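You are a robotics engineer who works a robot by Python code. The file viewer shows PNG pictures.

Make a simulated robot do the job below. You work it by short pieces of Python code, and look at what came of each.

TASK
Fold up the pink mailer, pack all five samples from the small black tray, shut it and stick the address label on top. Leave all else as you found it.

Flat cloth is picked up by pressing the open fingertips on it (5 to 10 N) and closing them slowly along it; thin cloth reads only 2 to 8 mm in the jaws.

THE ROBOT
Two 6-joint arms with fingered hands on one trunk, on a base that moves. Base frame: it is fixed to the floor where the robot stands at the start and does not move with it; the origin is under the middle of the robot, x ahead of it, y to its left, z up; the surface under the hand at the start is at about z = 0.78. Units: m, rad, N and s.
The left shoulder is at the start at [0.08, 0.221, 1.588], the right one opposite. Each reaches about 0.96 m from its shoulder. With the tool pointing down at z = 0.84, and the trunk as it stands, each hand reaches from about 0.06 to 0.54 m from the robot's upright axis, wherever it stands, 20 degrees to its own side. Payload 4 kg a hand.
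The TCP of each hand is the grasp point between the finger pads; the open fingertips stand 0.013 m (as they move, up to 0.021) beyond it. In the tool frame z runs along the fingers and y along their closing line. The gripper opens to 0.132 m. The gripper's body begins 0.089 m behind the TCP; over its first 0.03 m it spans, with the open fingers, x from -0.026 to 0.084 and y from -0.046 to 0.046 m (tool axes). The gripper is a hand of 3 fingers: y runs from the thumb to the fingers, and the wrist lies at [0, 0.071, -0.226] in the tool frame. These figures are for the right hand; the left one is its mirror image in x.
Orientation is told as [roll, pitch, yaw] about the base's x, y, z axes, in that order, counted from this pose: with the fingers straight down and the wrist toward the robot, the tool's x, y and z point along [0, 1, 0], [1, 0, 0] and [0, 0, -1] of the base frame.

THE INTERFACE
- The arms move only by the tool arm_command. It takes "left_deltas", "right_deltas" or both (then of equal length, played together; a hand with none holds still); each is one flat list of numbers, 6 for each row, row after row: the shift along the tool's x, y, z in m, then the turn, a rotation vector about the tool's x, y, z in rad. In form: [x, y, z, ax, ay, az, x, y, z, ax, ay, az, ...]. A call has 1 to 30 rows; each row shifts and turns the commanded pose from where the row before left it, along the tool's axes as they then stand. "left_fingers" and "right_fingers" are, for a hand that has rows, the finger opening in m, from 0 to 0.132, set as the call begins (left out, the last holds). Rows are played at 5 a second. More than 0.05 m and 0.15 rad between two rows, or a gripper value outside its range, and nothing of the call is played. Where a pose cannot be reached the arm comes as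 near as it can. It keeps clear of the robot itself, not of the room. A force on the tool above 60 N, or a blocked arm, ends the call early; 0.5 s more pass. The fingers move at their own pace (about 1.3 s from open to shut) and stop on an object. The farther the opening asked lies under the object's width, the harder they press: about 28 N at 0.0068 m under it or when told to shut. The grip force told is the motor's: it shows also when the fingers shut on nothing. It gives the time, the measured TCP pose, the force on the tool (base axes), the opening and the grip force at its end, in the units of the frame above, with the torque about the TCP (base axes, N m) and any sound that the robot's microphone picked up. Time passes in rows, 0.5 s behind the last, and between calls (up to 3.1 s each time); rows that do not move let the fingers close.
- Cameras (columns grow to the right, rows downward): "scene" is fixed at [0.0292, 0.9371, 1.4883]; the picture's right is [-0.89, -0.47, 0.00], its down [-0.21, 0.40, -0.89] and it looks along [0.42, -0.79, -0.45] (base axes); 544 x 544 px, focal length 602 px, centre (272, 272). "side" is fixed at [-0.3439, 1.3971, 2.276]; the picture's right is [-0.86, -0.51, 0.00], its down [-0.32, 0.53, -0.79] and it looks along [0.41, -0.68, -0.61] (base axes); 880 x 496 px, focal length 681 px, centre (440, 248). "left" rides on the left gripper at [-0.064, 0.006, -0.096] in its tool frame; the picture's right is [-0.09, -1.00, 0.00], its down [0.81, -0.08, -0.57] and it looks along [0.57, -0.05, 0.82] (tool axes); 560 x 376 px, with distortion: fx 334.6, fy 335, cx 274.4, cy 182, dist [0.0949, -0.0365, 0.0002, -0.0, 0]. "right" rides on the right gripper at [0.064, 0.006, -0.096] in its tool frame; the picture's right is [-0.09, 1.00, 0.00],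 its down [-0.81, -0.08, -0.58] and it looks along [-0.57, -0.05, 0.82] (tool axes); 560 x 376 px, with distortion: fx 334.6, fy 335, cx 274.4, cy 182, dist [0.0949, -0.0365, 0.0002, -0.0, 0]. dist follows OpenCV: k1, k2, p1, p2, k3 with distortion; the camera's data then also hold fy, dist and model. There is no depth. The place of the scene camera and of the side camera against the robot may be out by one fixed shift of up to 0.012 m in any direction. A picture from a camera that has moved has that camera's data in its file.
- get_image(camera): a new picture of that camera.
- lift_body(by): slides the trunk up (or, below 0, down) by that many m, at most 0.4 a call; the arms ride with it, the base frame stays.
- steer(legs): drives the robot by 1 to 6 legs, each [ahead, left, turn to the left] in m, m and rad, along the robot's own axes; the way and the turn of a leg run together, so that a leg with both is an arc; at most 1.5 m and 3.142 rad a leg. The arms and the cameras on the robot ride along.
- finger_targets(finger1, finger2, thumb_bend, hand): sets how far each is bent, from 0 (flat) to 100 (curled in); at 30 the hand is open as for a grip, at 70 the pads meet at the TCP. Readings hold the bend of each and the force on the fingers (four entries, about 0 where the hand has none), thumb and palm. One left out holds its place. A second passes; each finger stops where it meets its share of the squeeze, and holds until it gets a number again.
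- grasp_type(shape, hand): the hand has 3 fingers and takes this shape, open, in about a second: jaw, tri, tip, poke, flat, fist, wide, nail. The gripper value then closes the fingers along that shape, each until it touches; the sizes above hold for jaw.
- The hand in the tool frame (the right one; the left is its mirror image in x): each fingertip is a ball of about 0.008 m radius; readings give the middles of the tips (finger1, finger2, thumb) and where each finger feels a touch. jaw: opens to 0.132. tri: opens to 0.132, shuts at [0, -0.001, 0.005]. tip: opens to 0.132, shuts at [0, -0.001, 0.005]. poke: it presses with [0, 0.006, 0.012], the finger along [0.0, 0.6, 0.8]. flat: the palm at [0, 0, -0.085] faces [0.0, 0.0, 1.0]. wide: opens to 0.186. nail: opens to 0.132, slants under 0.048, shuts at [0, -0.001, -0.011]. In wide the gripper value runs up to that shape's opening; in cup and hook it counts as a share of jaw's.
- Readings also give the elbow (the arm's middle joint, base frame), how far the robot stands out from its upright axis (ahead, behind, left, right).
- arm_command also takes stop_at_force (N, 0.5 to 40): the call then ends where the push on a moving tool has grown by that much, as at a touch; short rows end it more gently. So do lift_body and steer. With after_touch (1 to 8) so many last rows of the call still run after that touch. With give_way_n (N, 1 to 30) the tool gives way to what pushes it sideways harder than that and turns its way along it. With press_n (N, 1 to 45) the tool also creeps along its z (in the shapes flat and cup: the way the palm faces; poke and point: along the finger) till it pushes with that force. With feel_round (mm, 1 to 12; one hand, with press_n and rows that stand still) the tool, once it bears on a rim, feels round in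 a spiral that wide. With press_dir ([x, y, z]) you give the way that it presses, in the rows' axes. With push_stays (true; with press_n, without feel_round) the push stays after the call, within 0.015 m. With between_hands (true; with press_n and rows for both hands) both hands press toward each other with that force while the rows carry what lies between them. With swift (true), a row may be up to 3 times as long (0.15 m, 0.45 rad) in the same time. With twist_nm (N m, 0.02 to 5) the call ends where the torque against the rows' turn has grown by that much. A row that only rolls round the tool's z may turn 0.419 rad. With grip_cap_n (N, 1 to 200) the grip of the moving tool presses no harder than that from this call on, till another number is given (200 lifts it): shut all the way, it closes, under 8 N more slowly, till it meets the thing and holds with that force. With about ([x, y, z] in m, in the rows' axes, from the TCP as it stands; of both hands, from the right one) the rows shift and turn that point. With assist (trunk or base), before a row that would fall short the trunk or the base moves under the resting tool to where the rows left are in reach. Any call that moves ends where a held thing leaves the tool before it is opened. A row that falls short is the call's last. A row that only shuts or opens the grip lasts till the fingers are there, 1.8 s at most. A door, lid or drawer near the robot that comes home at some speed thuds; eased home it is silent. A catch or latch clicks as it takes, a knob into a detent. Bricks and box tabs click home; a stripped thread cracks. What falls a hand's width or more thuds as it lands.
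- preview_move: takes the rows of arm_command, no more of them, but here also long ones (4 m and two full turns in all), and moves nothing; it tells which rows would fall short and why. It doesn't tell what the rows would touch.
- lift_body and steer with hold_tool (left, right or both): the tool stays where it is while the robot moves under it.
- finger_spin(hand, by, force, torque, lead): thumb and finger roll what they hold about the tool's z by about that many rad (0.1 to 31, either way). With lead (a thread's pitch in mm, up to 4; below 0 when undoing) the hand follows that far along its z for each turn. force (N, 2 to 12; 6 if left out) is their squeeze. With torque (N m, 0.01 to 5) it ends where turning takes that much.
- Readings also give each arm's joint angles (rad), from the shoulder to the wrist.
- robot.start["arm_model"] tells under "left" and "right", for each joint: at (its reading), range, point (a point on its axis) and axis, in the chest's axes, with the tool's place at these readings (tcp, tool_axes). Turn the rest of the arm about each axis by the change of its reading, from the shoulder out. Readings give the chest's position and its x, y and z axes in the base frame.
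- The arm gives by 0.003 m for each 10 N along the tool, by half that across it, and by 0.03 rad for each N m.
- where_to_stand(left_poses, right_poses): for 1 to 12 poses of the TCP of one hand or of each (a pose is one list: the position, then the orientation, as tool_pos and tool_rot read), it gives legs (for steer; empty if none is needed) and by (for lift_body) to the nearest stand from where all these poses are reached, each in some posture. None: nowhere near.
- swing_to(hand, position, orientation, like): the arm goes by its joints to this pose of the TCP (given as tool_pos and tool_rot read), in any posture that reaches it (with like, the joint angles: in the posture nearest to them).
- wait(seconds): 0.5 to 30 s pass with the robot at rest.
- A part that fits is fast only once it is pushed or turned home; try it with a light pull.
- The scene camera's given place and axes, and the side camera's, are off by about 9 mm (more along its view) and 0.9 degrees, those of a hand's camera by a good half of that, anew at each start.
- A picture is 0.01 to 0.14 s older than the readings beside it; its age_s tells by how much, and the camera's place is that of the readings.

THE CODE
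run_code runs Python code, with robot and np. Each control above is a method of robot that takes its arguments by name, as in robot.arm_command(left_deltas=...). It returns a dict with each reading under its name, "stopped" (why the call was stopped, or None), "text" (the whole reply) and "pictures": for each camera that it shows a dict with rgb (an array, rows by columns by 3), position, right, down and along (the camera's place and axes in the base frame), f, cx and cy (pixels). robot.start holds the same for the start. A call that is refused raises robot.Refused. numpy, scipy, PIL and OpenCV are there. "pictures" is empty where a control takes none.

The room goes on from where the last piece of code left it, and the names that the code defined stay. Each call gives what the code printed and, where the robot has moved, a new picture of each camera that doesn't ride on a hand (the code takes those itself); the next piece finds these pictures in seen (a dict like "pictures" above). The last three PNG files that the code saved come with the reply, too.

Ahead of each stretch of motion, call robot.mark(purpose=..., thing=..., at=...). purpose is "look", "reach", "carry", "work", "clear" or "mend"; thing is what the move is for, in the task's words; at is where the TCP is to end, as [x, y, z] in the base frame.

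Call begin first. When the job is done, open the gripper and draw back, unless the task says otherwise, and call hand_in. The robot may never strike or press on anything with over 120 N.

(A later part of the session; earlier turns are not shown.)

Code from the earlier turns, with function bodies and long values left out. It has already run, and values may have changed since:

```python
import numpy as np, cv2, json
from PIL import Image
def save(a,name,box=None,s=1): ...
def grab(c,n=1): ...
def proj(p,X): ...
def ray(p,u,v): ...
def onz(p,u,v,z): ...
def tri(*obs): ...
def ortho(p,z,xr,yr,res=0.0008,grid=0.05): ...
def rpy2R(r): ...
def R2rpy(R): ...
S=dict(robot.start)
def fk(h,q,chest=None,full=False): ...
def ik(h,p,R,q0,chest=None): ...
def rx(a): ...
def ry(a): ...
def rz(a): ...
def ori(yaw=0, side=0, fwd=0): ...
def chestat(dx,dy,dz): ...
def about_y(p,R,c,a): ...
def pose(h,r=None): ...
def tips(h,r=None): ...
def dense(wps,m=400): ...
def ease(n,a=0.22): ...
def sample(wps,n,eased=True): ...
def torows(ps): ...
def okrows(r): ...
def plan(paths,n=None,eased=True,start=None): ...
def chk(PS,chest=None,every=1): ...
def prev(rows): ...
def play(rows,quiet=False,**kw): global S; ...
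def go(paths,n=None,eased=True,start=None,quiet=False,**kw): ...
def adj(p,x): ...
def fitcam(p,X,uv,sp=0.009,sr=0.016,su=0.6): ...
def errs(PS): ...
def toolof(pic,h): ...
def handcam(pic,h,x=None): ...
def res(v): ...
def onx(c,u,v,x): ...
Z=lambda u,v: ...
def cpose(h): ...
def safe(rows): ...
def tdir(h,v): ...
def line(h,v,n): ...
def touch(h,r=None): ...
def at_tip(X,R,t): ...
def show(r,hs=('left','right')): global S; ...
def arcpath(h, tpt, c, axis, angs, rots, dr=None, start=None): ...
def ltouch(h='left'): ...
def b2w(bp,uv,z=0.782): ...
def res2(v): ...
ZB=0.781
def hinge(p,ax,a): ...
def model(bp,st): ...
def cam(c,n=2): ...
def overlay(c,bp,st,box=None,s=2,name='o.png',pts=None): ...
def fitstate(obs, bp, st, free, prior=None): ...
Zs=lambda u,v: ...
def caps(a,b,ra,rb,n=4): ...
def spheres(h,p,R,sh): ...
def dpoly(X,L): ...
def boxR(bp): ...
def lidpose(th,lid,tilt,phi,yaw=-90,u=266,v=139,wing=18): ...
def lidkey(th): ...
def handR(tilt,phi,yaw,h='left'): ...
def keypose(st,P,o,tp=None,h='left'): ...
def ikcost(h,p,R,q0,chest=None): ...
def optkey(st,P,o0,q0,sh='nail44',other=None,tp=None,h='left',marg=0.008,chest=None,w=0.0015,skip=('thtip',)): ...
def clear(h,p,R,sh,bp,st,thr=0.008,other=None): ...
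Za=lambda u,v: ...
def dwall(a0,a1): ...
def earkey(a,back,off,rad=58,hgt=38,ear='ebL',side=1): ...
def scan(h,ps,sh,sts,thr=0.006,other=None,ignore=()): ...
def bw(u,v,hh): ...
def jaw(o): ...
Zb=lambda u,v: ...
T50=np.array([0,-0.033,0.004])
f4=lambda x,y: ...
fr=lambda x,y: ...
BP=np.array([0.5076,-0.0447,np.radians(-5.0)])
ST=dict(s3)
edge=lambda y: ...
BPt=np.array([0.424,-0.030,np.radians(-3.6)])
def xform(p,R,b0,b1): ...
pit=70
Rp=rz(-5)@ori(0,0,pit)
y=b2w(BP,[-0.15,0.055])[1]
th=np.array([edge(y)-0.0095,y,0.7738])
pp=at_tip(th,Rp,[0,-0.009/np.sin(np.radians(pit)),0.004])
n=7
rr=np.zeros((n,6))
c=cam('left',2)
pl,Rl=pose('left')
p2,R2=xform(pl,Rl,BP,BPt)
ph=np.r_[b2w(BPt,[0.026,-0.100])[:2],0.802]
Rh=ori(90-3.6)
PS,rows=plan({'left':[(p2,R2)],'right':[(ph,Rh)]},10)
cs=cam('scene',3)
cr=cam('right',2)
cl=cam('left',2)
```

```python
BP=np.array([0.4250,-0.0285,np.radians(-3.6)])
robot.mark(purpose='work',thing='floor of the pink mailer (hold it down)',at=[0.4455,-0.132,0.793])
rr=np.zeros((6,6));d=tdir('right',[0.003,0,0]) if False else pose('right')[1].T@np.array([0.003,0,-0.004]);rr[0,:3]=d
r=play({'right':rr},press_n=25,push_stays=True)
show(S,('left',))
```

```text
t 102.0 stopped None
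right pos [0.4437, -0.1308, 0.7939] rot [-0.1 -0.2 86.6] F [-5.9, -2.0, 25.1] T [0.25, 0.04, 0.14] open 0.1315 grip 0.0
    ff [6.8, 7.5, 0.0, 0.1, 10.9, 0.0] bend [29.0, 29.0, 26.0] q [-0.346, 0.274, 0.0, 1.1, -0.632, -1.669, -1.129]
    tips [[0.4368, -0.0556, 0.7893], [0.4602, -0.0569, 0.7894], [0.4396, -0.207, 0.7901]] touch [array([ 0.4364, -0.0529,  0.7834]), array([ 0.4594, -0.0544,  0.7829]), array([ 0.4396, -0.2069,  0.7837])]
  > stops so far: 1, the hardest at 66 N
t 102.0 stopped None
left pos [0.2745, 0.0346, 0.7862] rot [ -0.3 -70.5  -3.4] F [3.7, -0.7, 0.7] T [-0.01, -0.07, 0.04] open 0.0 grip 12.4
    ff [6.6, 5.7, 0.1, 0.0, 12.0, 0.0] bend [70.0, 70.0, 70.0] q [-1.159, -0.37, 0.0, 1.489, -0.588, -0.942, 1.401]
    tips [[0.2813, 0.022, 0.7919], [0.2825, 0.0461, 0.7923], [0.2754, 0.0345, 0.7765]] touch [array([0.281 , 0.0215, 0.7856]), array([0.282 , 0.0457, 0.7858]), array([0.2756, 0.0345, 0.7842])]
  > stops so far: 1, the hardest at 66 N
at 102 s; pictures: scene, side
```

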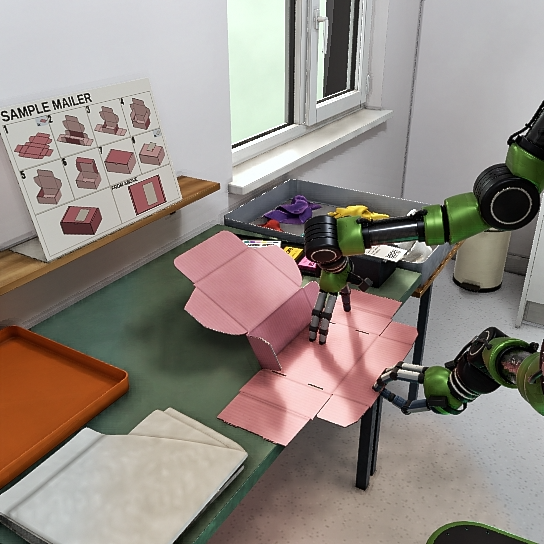

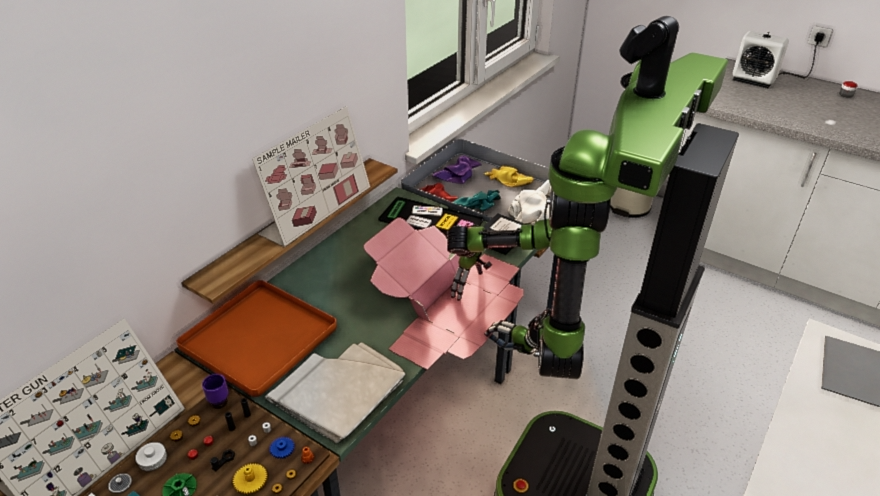

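```python
print(ZB,T50)
def fkey(b,pit,rad=62,v=64,off=9.0):
    st=dict(ST);st['front']=b;_,pt=model(BP,st);R=boxR(BP)@ori(0,0,pit)
    return at_tip(pt('front',-77-rad,v,-off),R,T50),R
oth=spheres('right',*pose('right'),'jaw132')
bs=[0,20,40,60,80,100,120,140,165];pits=[70,69,67,64,61,56,50,45,38]
q=S['left_joint angles']
for b,pi_ in zip(bs,pits):
    p,R=fkey(b,pi_);st=dict(ST);st['front']=b
    c,q=ikcost('left',p,R,q);print(b,np.round(p,3),round(c,1),np.round(q,2),clear('left',p,R,'jaw50',BP,st,thr=0.012,other=oth))
PS,rows=plan({'left':[fkey(b,pi_) for b,pi_ in zip(bs,pits)]},20);print(len(rows['left']),safe(rows))
```

```text
0.781 [ 0.    -0.033  0.004]
0 [0.298 0.044 0.804] 0.0 [-1.02 -0.38  0.    1.56 -0.53 -0.93  1.22] [('th', 'table', -22.0), ('thtip', 'table', -16.0)]
20 [0.299 0.044 0.826] 0.0 [-1.   -0.41  0.    1.66 -0.48 -0.99  1.15] [('th', 'table', 0.7), ('thtip', 'table', 5.7), ('th', 'front', 4.1), ('thtip', 'front', 0.0)]
40 [0.308 0.043 0.846] 0.0 [-0.94 -0.41  0.    1.75 -0.41 -1.06  1.03] [('th', 'front', 7.8), ('thtip', 'front', -0.0)]
60 [0.324 0.042 0.862] 0.0 [-0.86 -0.39  0.    1.81 -0.32 -1.14  0.89] [('th', 'front', 10.5), ('thtip', 'front', 0.0)]
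80 [0.345 0.041 0.871] 0.0 [-0.77 -0.35  0.    1.83 -0.25 -1.22  0.76] [('thtip', 'front', -0.0)]
100 [0.369 0.039 0.873] 0.0 [-0.68 -0.27  0.    1.82 -0.16 -1.32  0.64] [('thtip', 'front', -0.0)]
120 [0.393 0.038 0.867] 0.0 [-0.6  -0.17  0.    1.76 -0.09 -1.44  0.54] [('thtip', 'front', 0.0)]
140 [0.414 0.036 0.854] 0.0 [-0.54 -0.08  0.    1.66 -0.04 -1.5   0.48] [('th', 'front', 11.2), ('thtip', 'front', -0.0)]
165 [0.433 0.035 0.829] 0.0 [-0.49  0.03  0.    1.5   0.01 -1.57  0.42] [('th', 'front', 8.6), ('thtip', 'front', 0.0)]
20 True
at 102 s; pictures: scene, side
```

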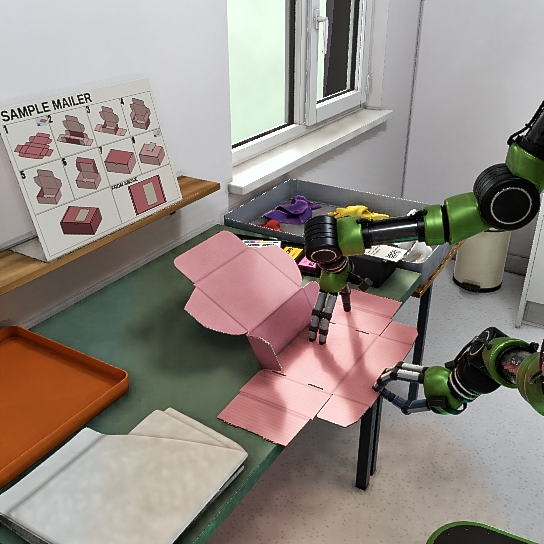

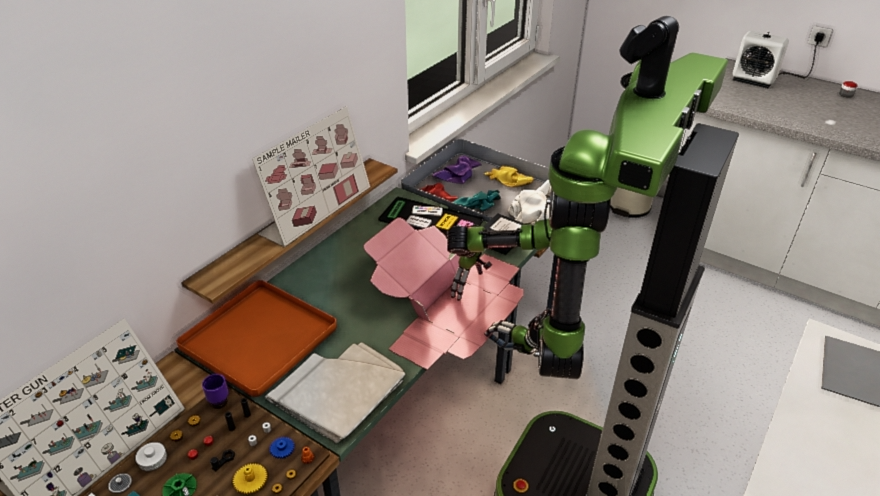

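```python
keys=[fkey(0,70,off=12)]+[fkey(b,pi_) for b,pi_ in zip(bs[1:8],pits[1:8])]
robot.mark(purpose='work',thing='front wall of the pink mailer (fold up)',at=fkey(165,38)[0].tolist())
PS,rows=plan({'left':keys},20)
rows={'left':np.vstack([np.zeros((4,6)),rows['left']])}
r=play(rows,left_fingers=0.05,grip_cap_n=200);show(S,('right',))
st=dict(ST);st['front']=140
cs=cam('scene',3);cl=cam('left',2);cr=cam('right',2)
overlay(cs,BP,st,(130,160,430,470),3,'a.png')
Image.fromarray(np.vstack([overlay(cl,BP,st,None,1.6,None),overlay(cr,BP,st,None,1.6,None)])).save('c.png')
```

```text
t 108.4 stopped None
left pos [0.4125, 0.0357, 0.8548] rot [ -0.1 -44.5  -3.5] F [-5.3, 0.4, 4.8] T [0.01, 0.26, -0.02] open 0.0486 grip 0.2
    ff [0.1, 0.0, 0.1, 0.1, 7.4, 0.0] bend [55.0, 55.0, 55.0] q [-0.546, -0.093, 0.0, 1.682, -0.035, -1.524, 0.482]
    tips [[0.4385, 0.022, 0.8742], [0.4404, 0.0467, 0.8743], [0.3918, 0.0368, 0.8291]] touch [None, None, array([0.3961, 0.0336, 0.819 ])]
  > stops so far: 1, the hardest at 66 N
t 108.4 stopped None
right pos [0.4475, -0.1314, 0.7941] rot [-0.3 -0.3 85.9] F [-1.7, -0.3, 23.8] T [0.23, 0.03, -0.36] open 0.1319 grip 0.0
    ff [6.8, 6.8, 0.0, 0.0, 10.2, 0.0] bend [30.0, 30.0, 30.0] q [-0.342, 0.283, 0.0, 1.087, -0.628, -1.67, -1.119]
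    tips [[0.441, -0.0559, 0.7891], [0.4652, -0.0584, 0.7894], [0.4418, -0.2059, 0.7903]] touch [array([ 0.4403, -0.055 ,  0.7838]), array([ 0.4643, -0.0556,  0.7832]), array([ 0.4423, -0.2061,  0.784 ])]
  > stops so far: 1, the hardest at 66 N
at 108 s; pictures: scene, side, a.png, c.png
```

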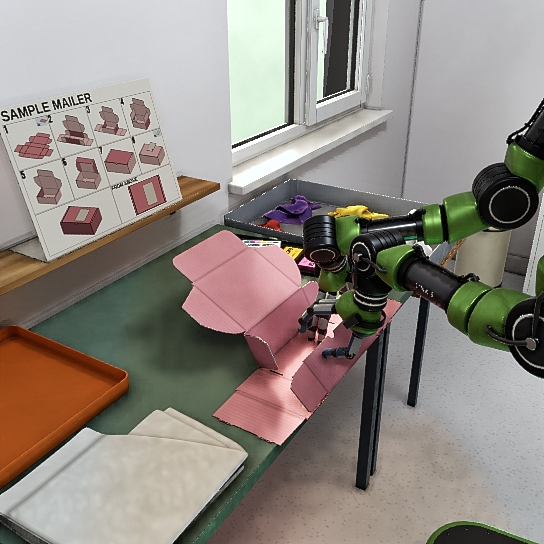

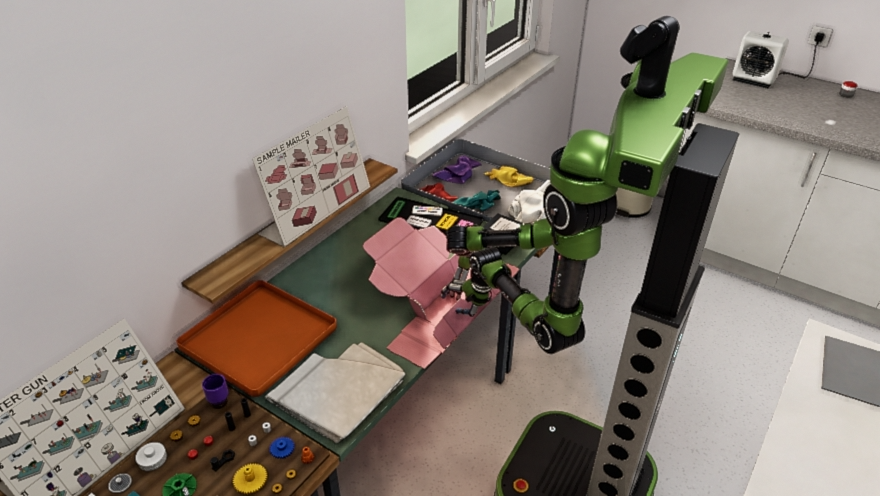

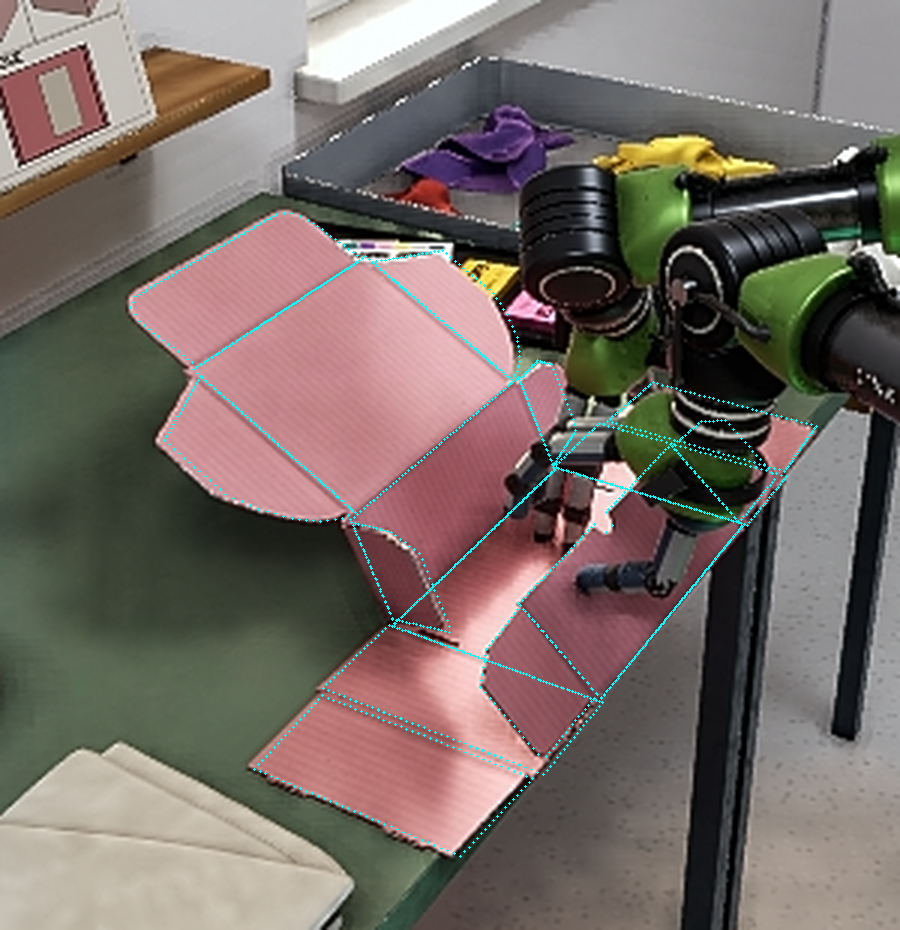

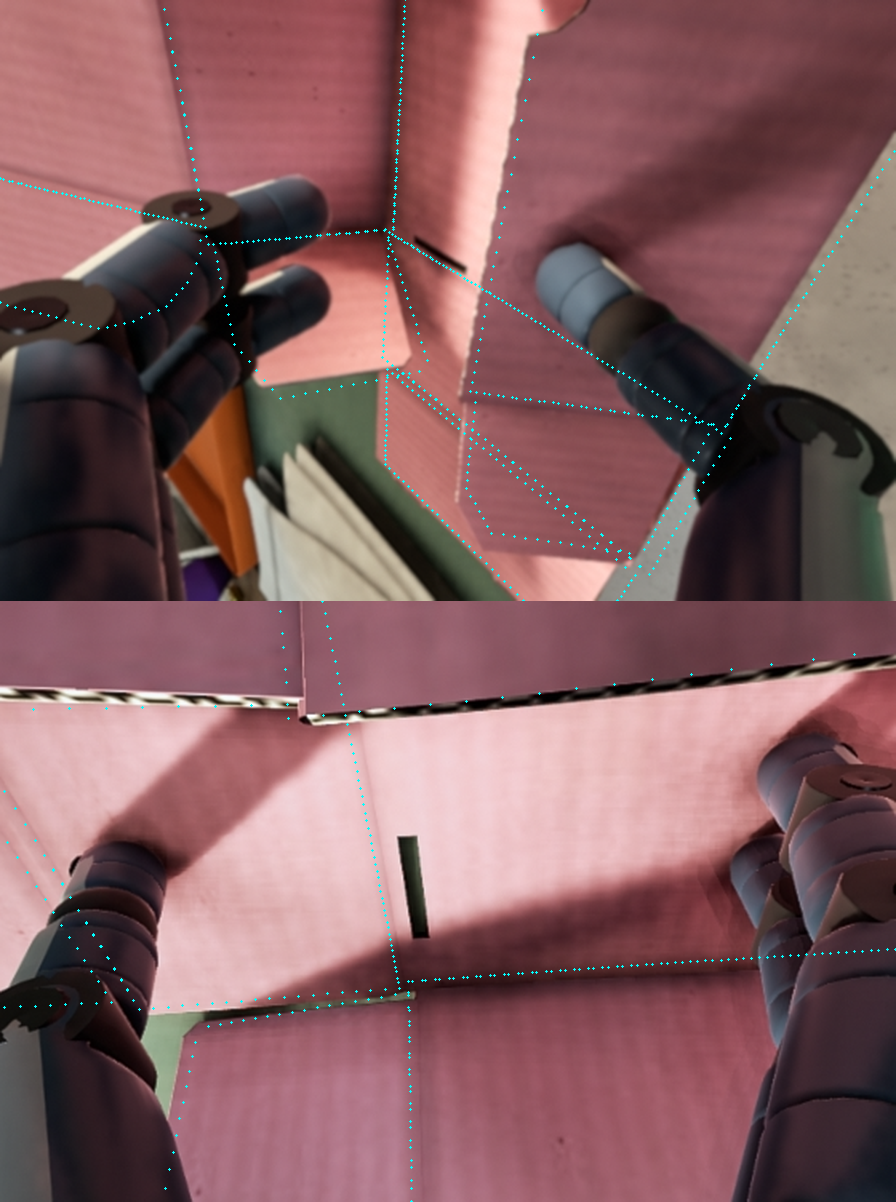

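```python
for i in range(2):
    r=robot.wait(seconds=1.0);S=r;print(r['t'],r['left_contact_force'],r['left_finger forces'],r['left_tool_pos'],r['left_wrist_torque'])
fl=lambda x,y:(x/1.6,y/1.6)
f3=lambda x,y:(130+x/3,160+y/3)
obs=[(cs,('inL',71.5,283),f3(249,767)),(cs,('inL',-71.5,283),f3(453,856)),(cs,('wingL',275,177.4),f3(157,441)),(cs,('lid',156,112),f3(345,519)),(cs,('inR',-71.5,-283),f3(813,424)),
 (cs,('front',-155.7,116),f3(520,603)),(cr,('floor',25,-112.5),fr(407,837)),(cr,('floor',56,-112.5),fr(421,937)),(cl,('floor',56,112.5),fl(416,239)),(cl,('floor',25,112.5),fl(466,271)),(cl,('front',-155.7,116),fl(461,398))]
b3,s3=fitstate(obs,BP,st,['x','y','yaw','back','lid','front'])
```

```text
109.4 [-4.9, 0.3, 5.8] [0.0, 0.0, 0.0, 0.0, 8.0, 0.1] [0.413, 0.0356, 0.8553] [0.02, 0.32, -0.02]
110.4 [-4.0, 0.7, 5.3] [0.1, 0.0, 0.0, 0.0, 7.1, 0.0] [0.4133, 0.0368, 0.8554] [0.0, 0.24, 0.0]
bp [ 0.4293 -0.0266] -3.76 {'back': np.float64(64.1), 'lid': np.float64(-35.5), 'wingL': np.float64(3.2), 'ebL': np.float64(68.9), 'flap': np.float64(-5.2), 'ebR': np.float64(-13.6), 'front': np.float64(137.1)} res [-1.0, 0.4, -0.7, -0.1, -0.4, -0.2, 0.2, -0.8, -0.6, 0.8, -1.7, -0.7, -0.7, 1.2, -0.5, -0.9, 1.2, 1.3, 1.7, 0.2, -1.1, 0.3]
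at 110 s; pictures: scene, side
```

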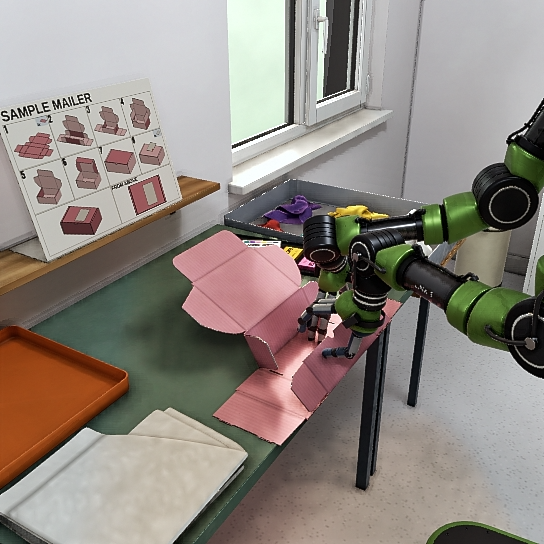

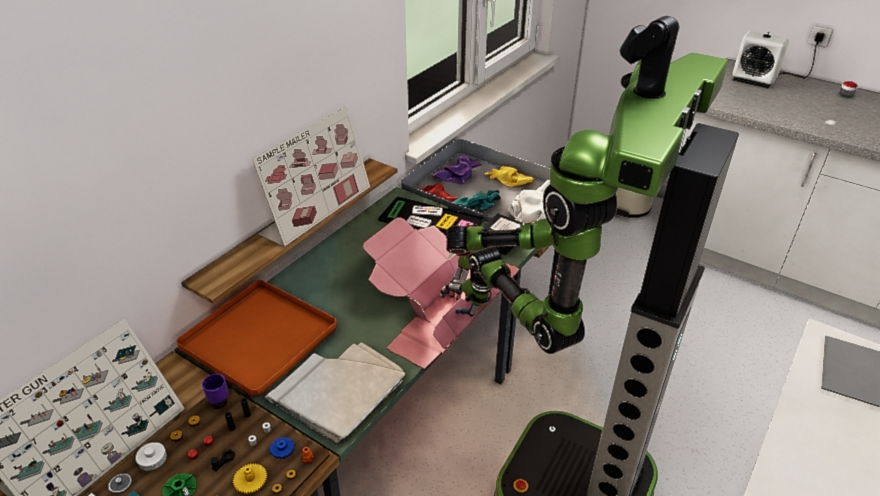

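```python
BP=b3.copy();ST.update(back=64.1,lid=-35.5)
robot.mark(purpose='work',thing='front wall of the pink mailer (set the crease)',at=fkey(166,38)[0].tolist())
PS,rows=plan({'left':[fkey(152,42,rad=60),fkey(167,38,rad=60)]},6,eased=False)
r=play(rows,stop_at_force=12);show(S,('right',))
st=dict(ST);st['front']=165
cs=cam('scene',3);cl=cam('left',2);cr=cam('right',2)
overlay(cs,BP,st,(130,160,430,470),3,'a.png')
Image.fromarray(np.vstack([overlay(cl,BP,st,None,1.6,None),overlay(cr,BP,st,None,1.6,None)])).save('c.png')
```

```text
t 111.8 stopped stopped in row 3 (left hand): the force on the tool changed by as much as was asked; the commanded pose now lies on the row's line, as far along as the tool got
left pos [0.4172, 0.0369, 0.8545] rot [ -0.7 -42.7  -3.5] F [-4.4, 1.7, 7.7] T [0.03, 0.29, -0.03] open 0.049 grip 0.0
    ff [0.0, 0.1, 0.0, 0.0, 8.2, 0.0] bend [55.0, 55.0, 55.0] q [-0.524, -0.066, 0.0, 1.665, -0.012, -1.557, 0.454]
    tips [[0.4437, 0.0231, 0.8732], [0.4458, 0.0478, 0.8731], [0.395, 0.0384, 0.8269]] touch [None, None, array([0.399 , 0.0363, 0.8182])]
  > stops so far: 1, the hardest at 66 N
  > stopped in row 3 (left hand): the force on the tool changed by as much as was asked; the commanded pose now lies on the row's line, as far along as the tool got
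t 111.8 stopped stopped in row 3 (left hand): the force on the tool changed by as much as was asked; the commanded pose now lies on the row's line, as far along as the tool got
right pos [0.4479, -0.1314, 0.7942] rot [-0.3 -0.3 85.8] F [-2.3, 0.8, 25.9] T [0.27, 0.05, -0.33] open 0.1319 grip 0.1
    ff [7.8, 7.1, 0.0, 0.0, 11.4, 0.1] bend [30.0, 30.0, 29.0] q [-0.342, 0.283, 0.0, 1.087, -0.628, -1.67, -1.117]
    tips [[0.4416, -0.0559, 0.7892], [0.4658, -0.0583, 0.7883], [0.4421, -0.2059, 0.7904]] touch [array([ 0.4418, -0.0539,  0.7838]), array([ 0.4642, -0.057 ,  0.7838]), array([ 0.4424, -0.2061,  0.783 ])]
  > stops so far: 1, the hardest at 66 N
  > stopped in row 3 (left hand): the force on the tool changed by as much as was asked; the commanded pose now lies on the row's line, as far along as the tool got
at 112 s; pictures: scene, side, a.png, c.png
```

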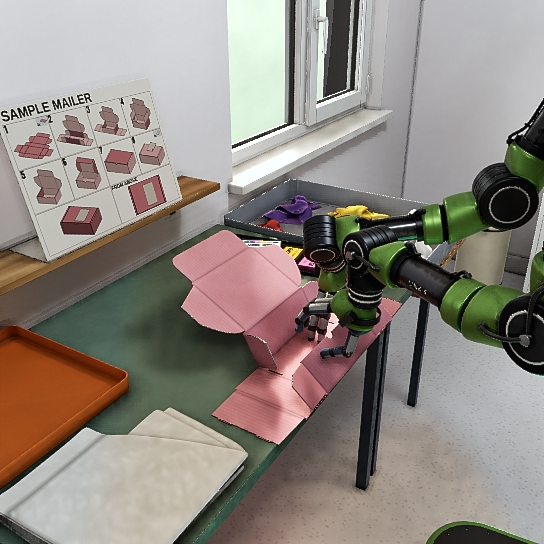

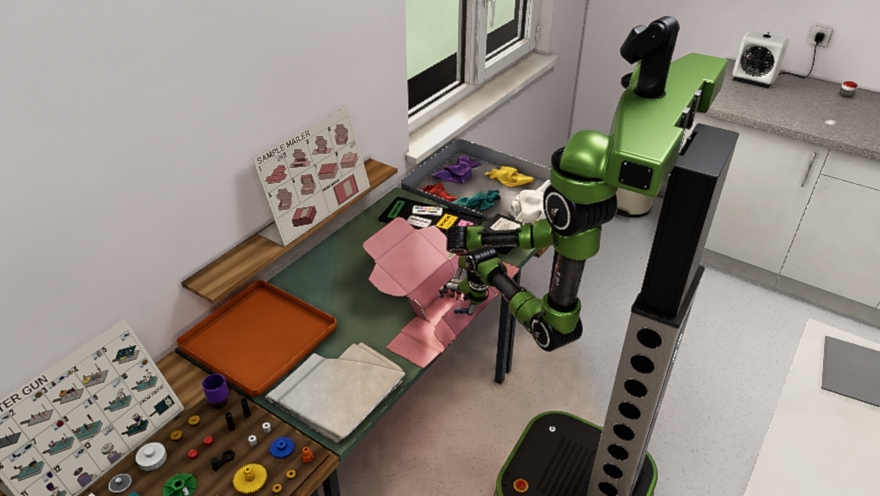

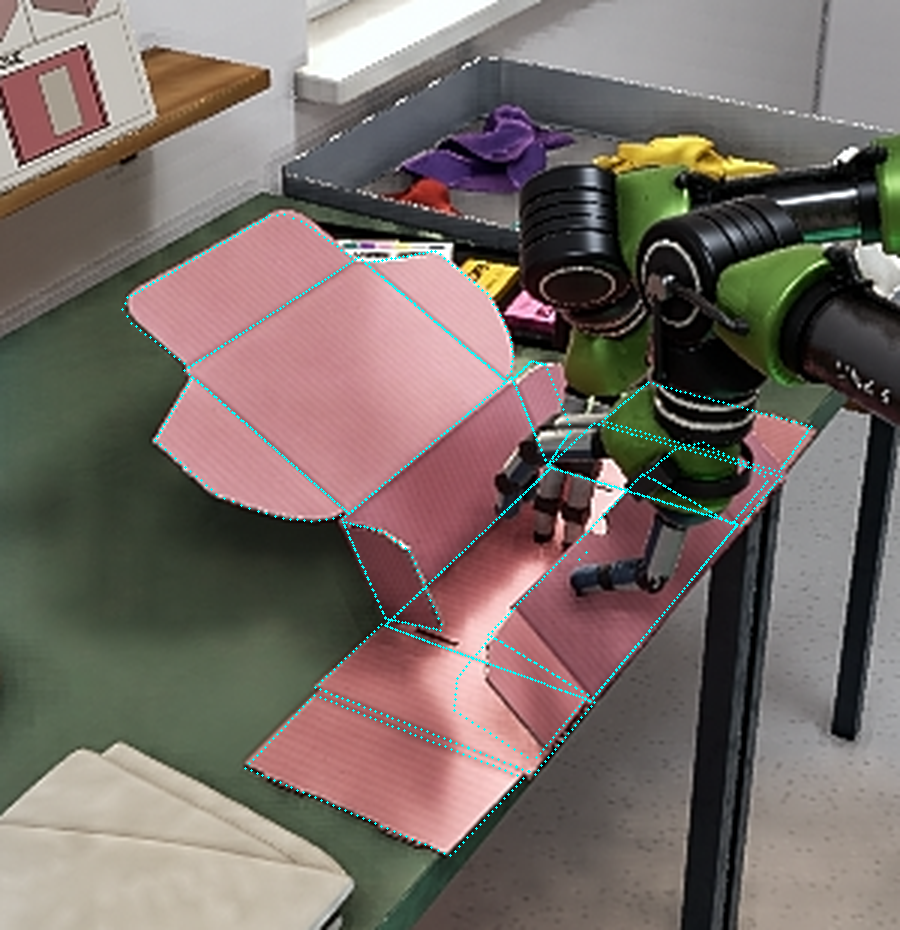

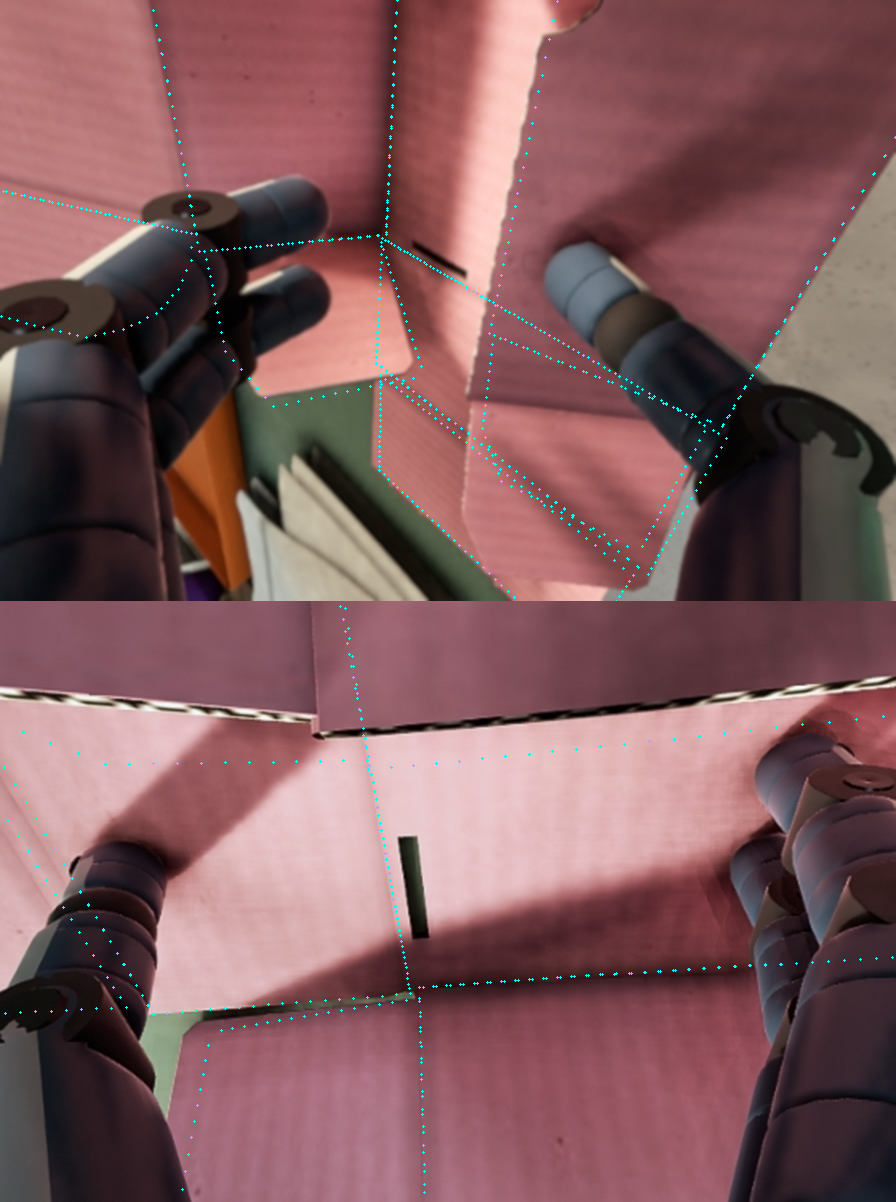

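```python
PS,rows=plan({'left':[fkey(154,41,rad=61),fkey(168,38,rad=61)]},6,eased=False)
r=play(rows,stop_at_force=20);show(S,('right',))
st=dict(ST);st['front']=163
cs=cam('scene',3);cl=cam('left',2);cr=cam('right',2)
overlay(cs,BP,st,(130,160,430,470),3,'a.png')
Image.fromarray(np.vstack([overlay(cl,BP,st,None,1.6,None),overlay(cr,BP,st,None,1.6,None)])).save('c.png')
```

```text
t 113.6 stopped stopped in row 5 (left hand): the force on the tool changed by as much as was asked; the commanded pose now lies on the row's line, as far along as the tool got
left pos [0.4245, 0.0352, 0.8504] rot [  0.2 -39.8  -3.4] F [-2.5, -0.2, 8.9] T [-0.04, 0.29, -0.04] open 0.0475 grip 0.1
    ff [0.0, 0.0, 0.0, 0.1, 9.0, 0.0] bend [55.0, 55.0, 56.0] q [-0.508, -0.021, 0.0, 1.618, 0.0, -1.602, 0.447]
    tips [[0.452, 0.0215, 0.8675], [0.4539, 0.0462, 0.8677], [0.4015, 0.0365, 0.8237]] touch [None, None, array([0.4054, 0.0312, 0.8149])]
  > stops so far: 1, the hardest at 66 N
  > stopped in row 5 (left hand): the force on the tool changed by as much as was asked; the commanded pose now lies on the row's line, as far along as the tool got
t 113.6 stopped stopped in row 5 (left hand): the force on the tool changed by as much as was asked; the commanded pose now lies on the row's line, as far along as the tool got
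right pos [0.4473, -0.1304, 0.7938] rot [-0.3 -0.4 85.7] F [-1.3, 0.7, 25.9] T [0.14, 0.1, -0.44] open 0.1306 grip 0.1
    ff [10.7, 3.2, 0.0, 0.1, 12.3, 0.1] bend [30.0, 31.0, 30.0] q [-0.342, 0.284, 0.0, 1.086, -0.627, -1.67, -1.115]
    tips [[0.4407, -0.0552, 0.7884], [0.464, -0.0588, 0.7895], [0.4413, -0.2048, 0.7899]] touch [array([ 0.441 , -0.0522,  0.7839]), array([ 0.4638, -0.0568,  0.7837]), array([ 0.4419, -0.2053,  0.7828])]
  > stops so far: 1, the hardest at 66 N
  > stopped in row 5 (left hand): the force on the tool changed by as much as was asked; the commanded pose now lies on the row's line, as far along as the tool got
at 114 s; pictures: scene, side, a.png, c.png
```

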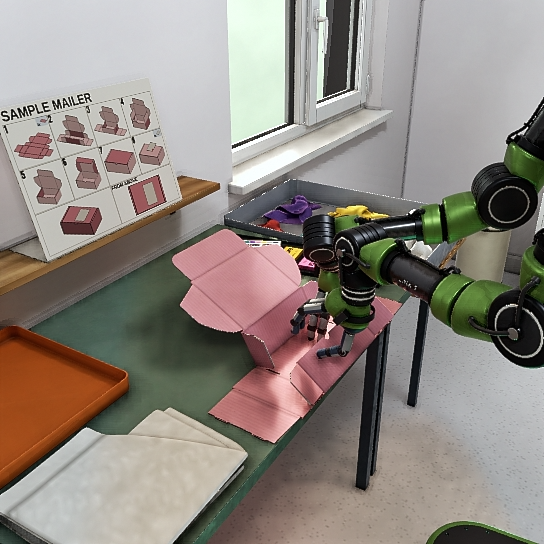

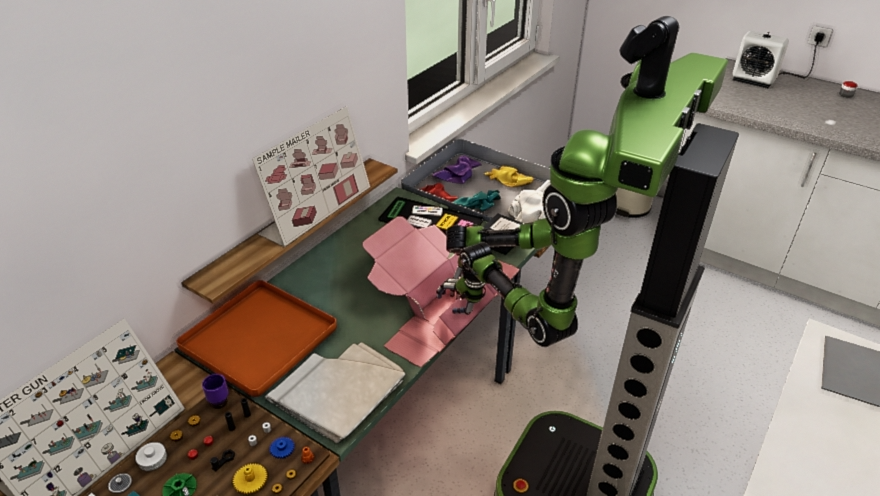

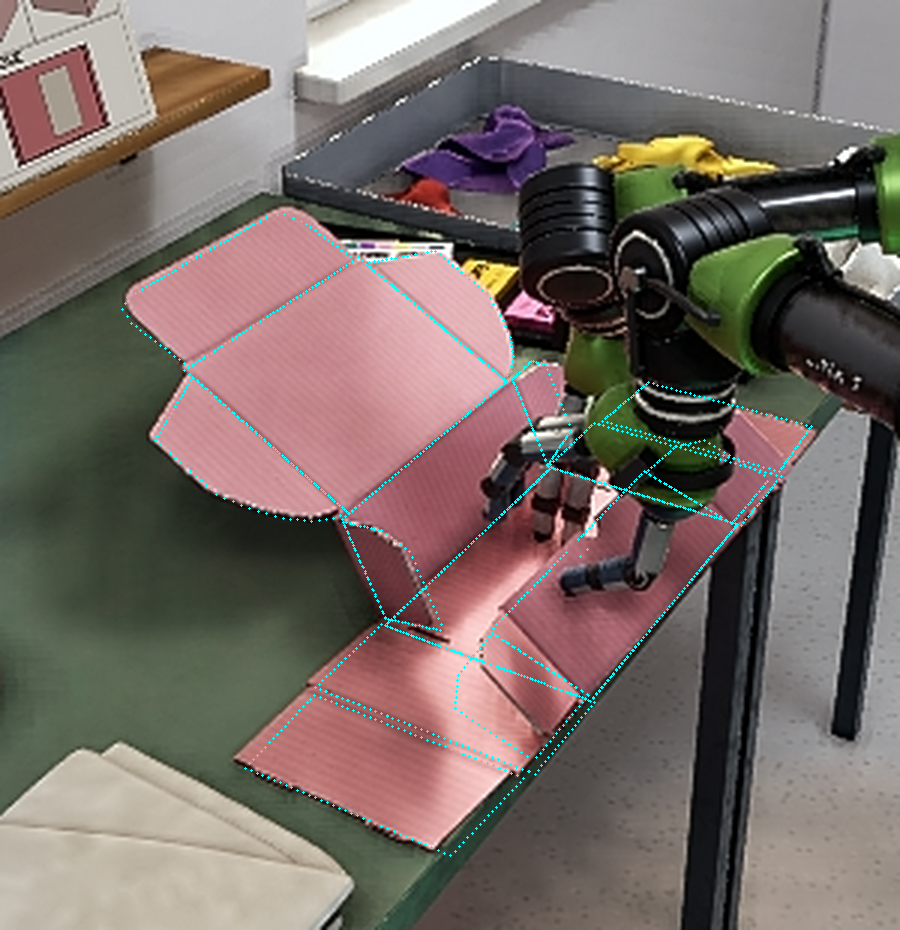

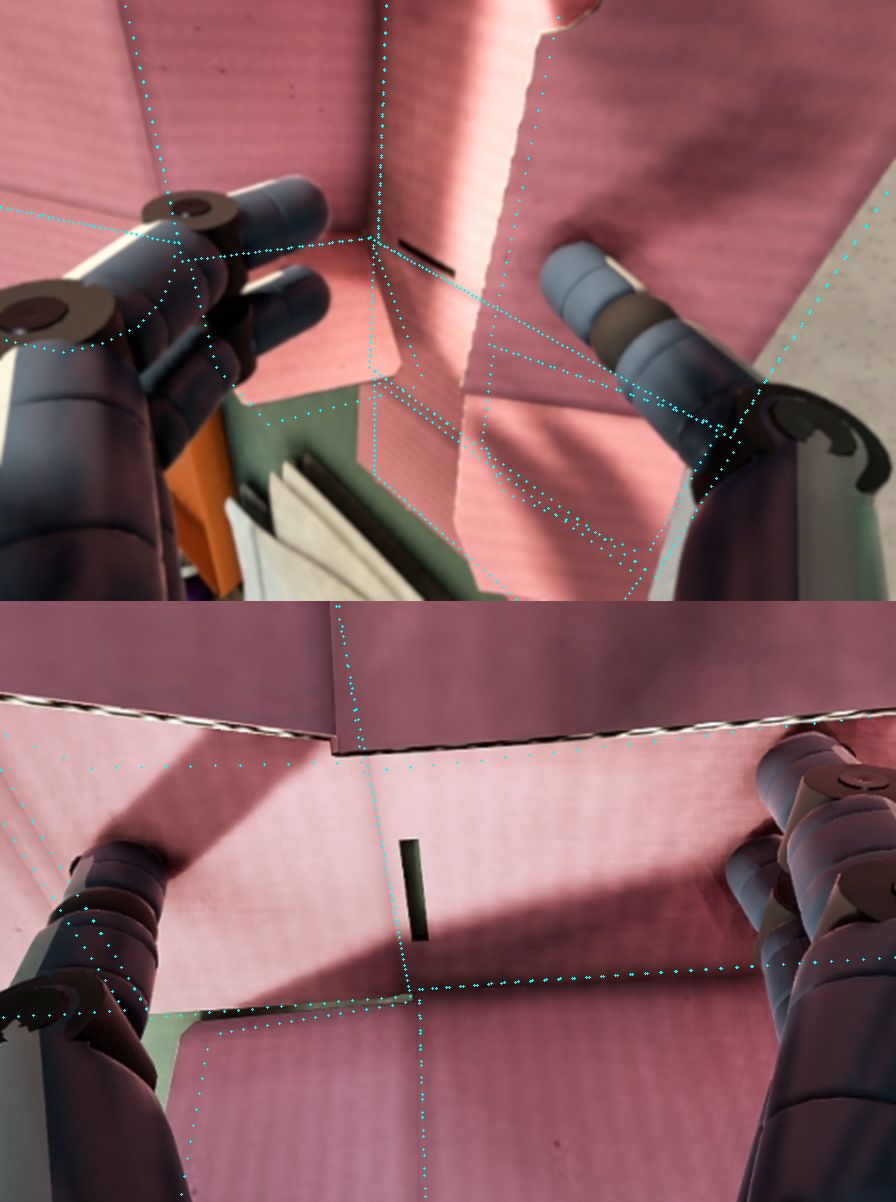

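```python
def fkey2(b,pit,yaw,rad=62,v=64,off=9.0):
    st=dict(ST);st['front']=b;_,pt=model(BP,st);R=boxR(BP)@rz(yaw)@ori(0,0,pit)
    return at_tip(pt('front',-77-rad,v,-off),R,T50),R
BP=np.array([0.434,-0.0266,np.radians(-4.8)])
keys=[fkey2(125,44,0),fkey2(100,49,-3,v=68),fkey2(75,53,-10,v=80),fkey2(50,55,-22,v=115,rad=58)]
robot.mark(purpose='reach',thing='front left ear of the pink mailer',at=keys[-1][0].tolist())
PS,rows=plan({'left':keys},11)
if safe(rows): r=play(rows)
st=dict(ST);st['front']=77;st['efL']=st['efR']=-12
cs=cam('scene',3);cl=cam('left',2);cr=cam('right',2)
overlay(cs,BP,st,(130,160,430,470),3,'a.png')
Image.fromarray(np.vstack([overlay(cl,BP,st,None,1.6,None),overlay(cr,BP,st,None,1.6,None)])).save('c.png')
```

```text
t 117.4 stopped None
left pos [0.3399, 0.0938, 0.8435] rot [  1.3 -55.3 -27.7] F [-0.5, -0.8, 0.5] T [0.0, 0.02, 0.02] open 0.0499 grip 0.1
    ff [0.0, 0.0, 0.0, 0.1, 0.1, 0.0] bend [55.0, 55.0, 55.0] q [-0.318, -0.435, 0.0, 1.859, 0.03, -1.159, -0.162]
    tips [[0.3546, 0.0725, 0.8674], [0.366, 0.0945, 0.868], [0.3255, 0.1018, 0.8137]] touch None
  > stops so far: 1, the hardest at 66 N
at 117 s; pictures: scene, side, a.png, c.png
```

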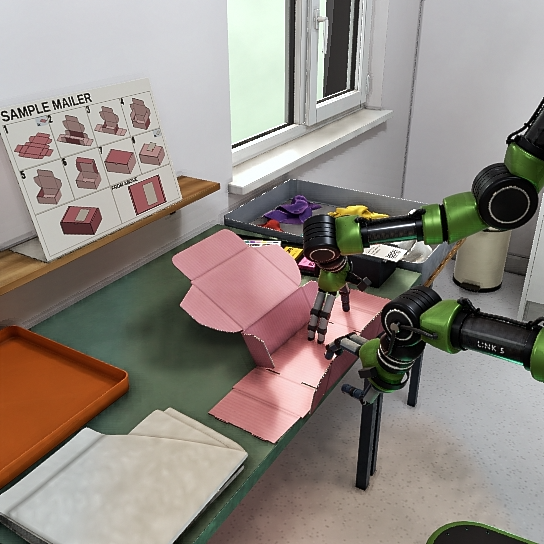

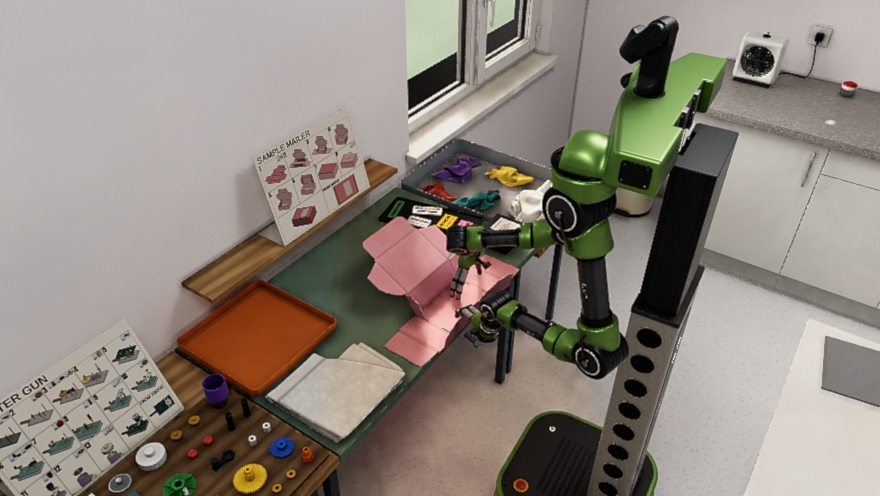

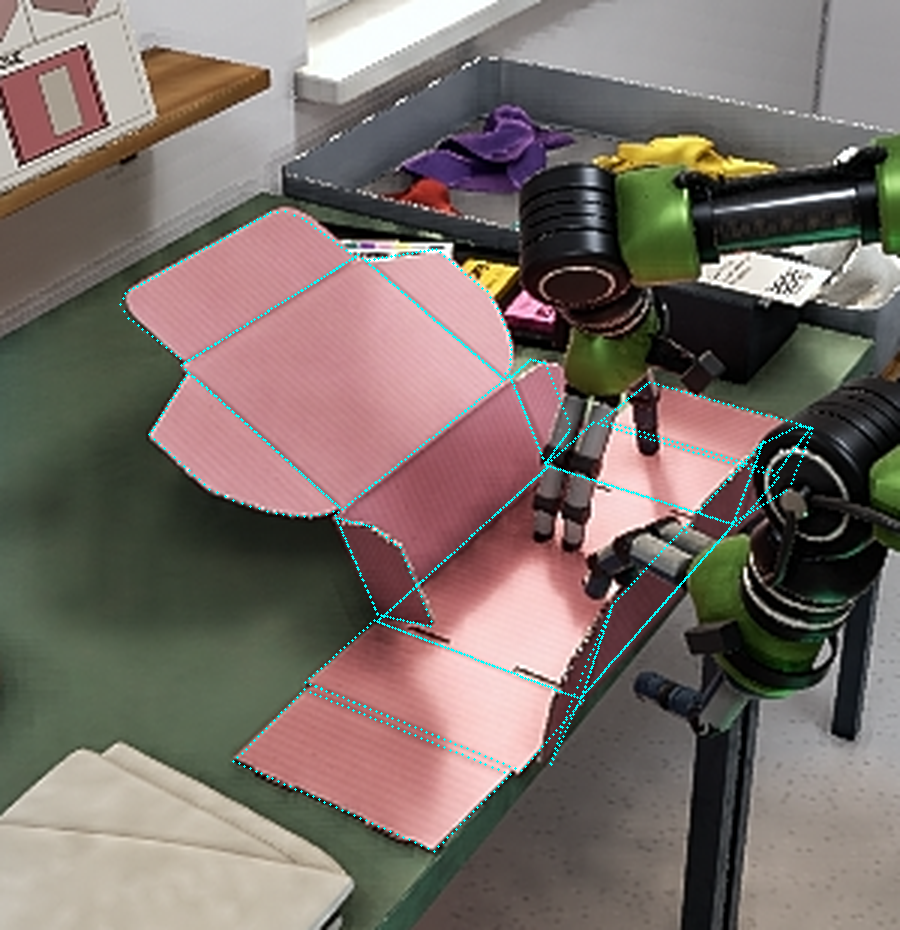

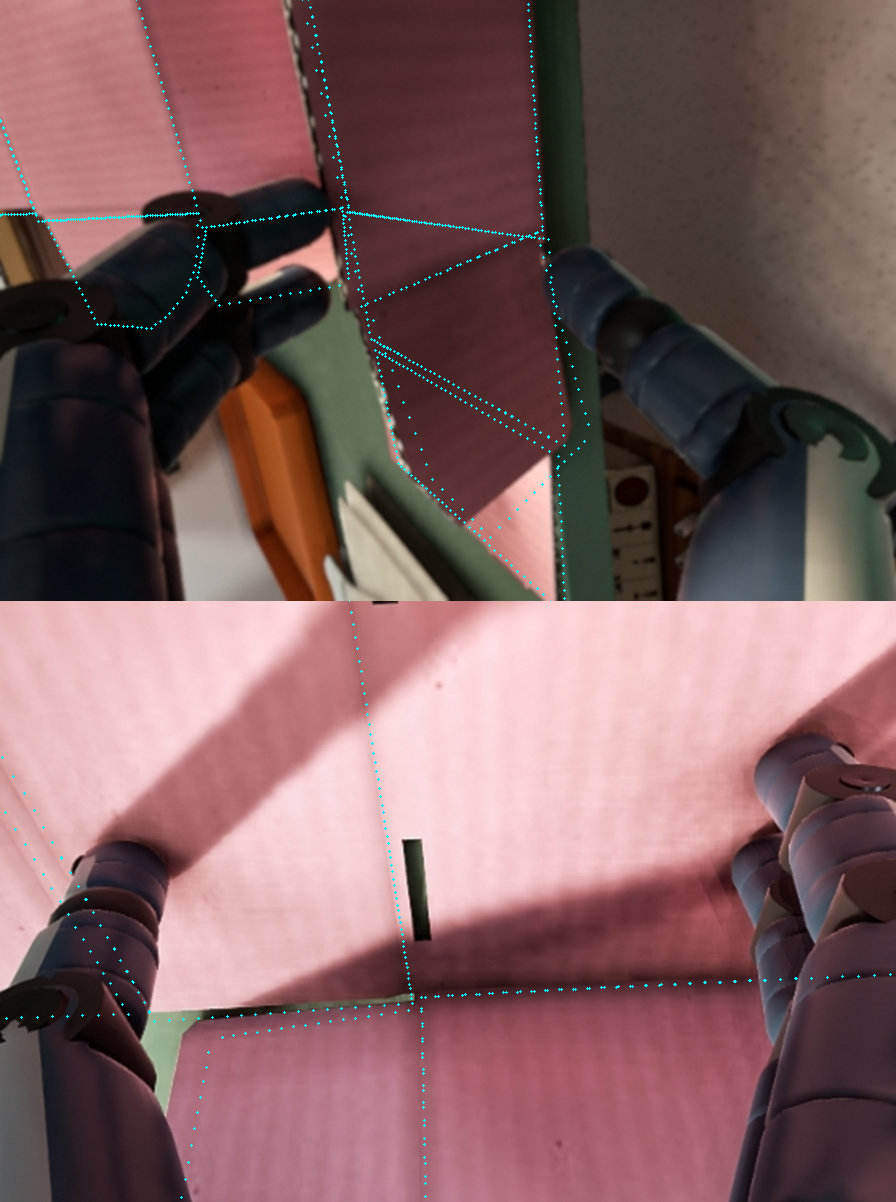

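```python
cs=cam('scene',6);cd=cam('side',6)
save(cs['rgb'],'a.png',(195,255,415,455),4.5);save(cd['rgb'],'b.png',(375,240,535,380),6);save(cl['rgb'],'c.png',None,1.6)
```

```text
at 117 s; pictures: a.png, b.png, c.png
```

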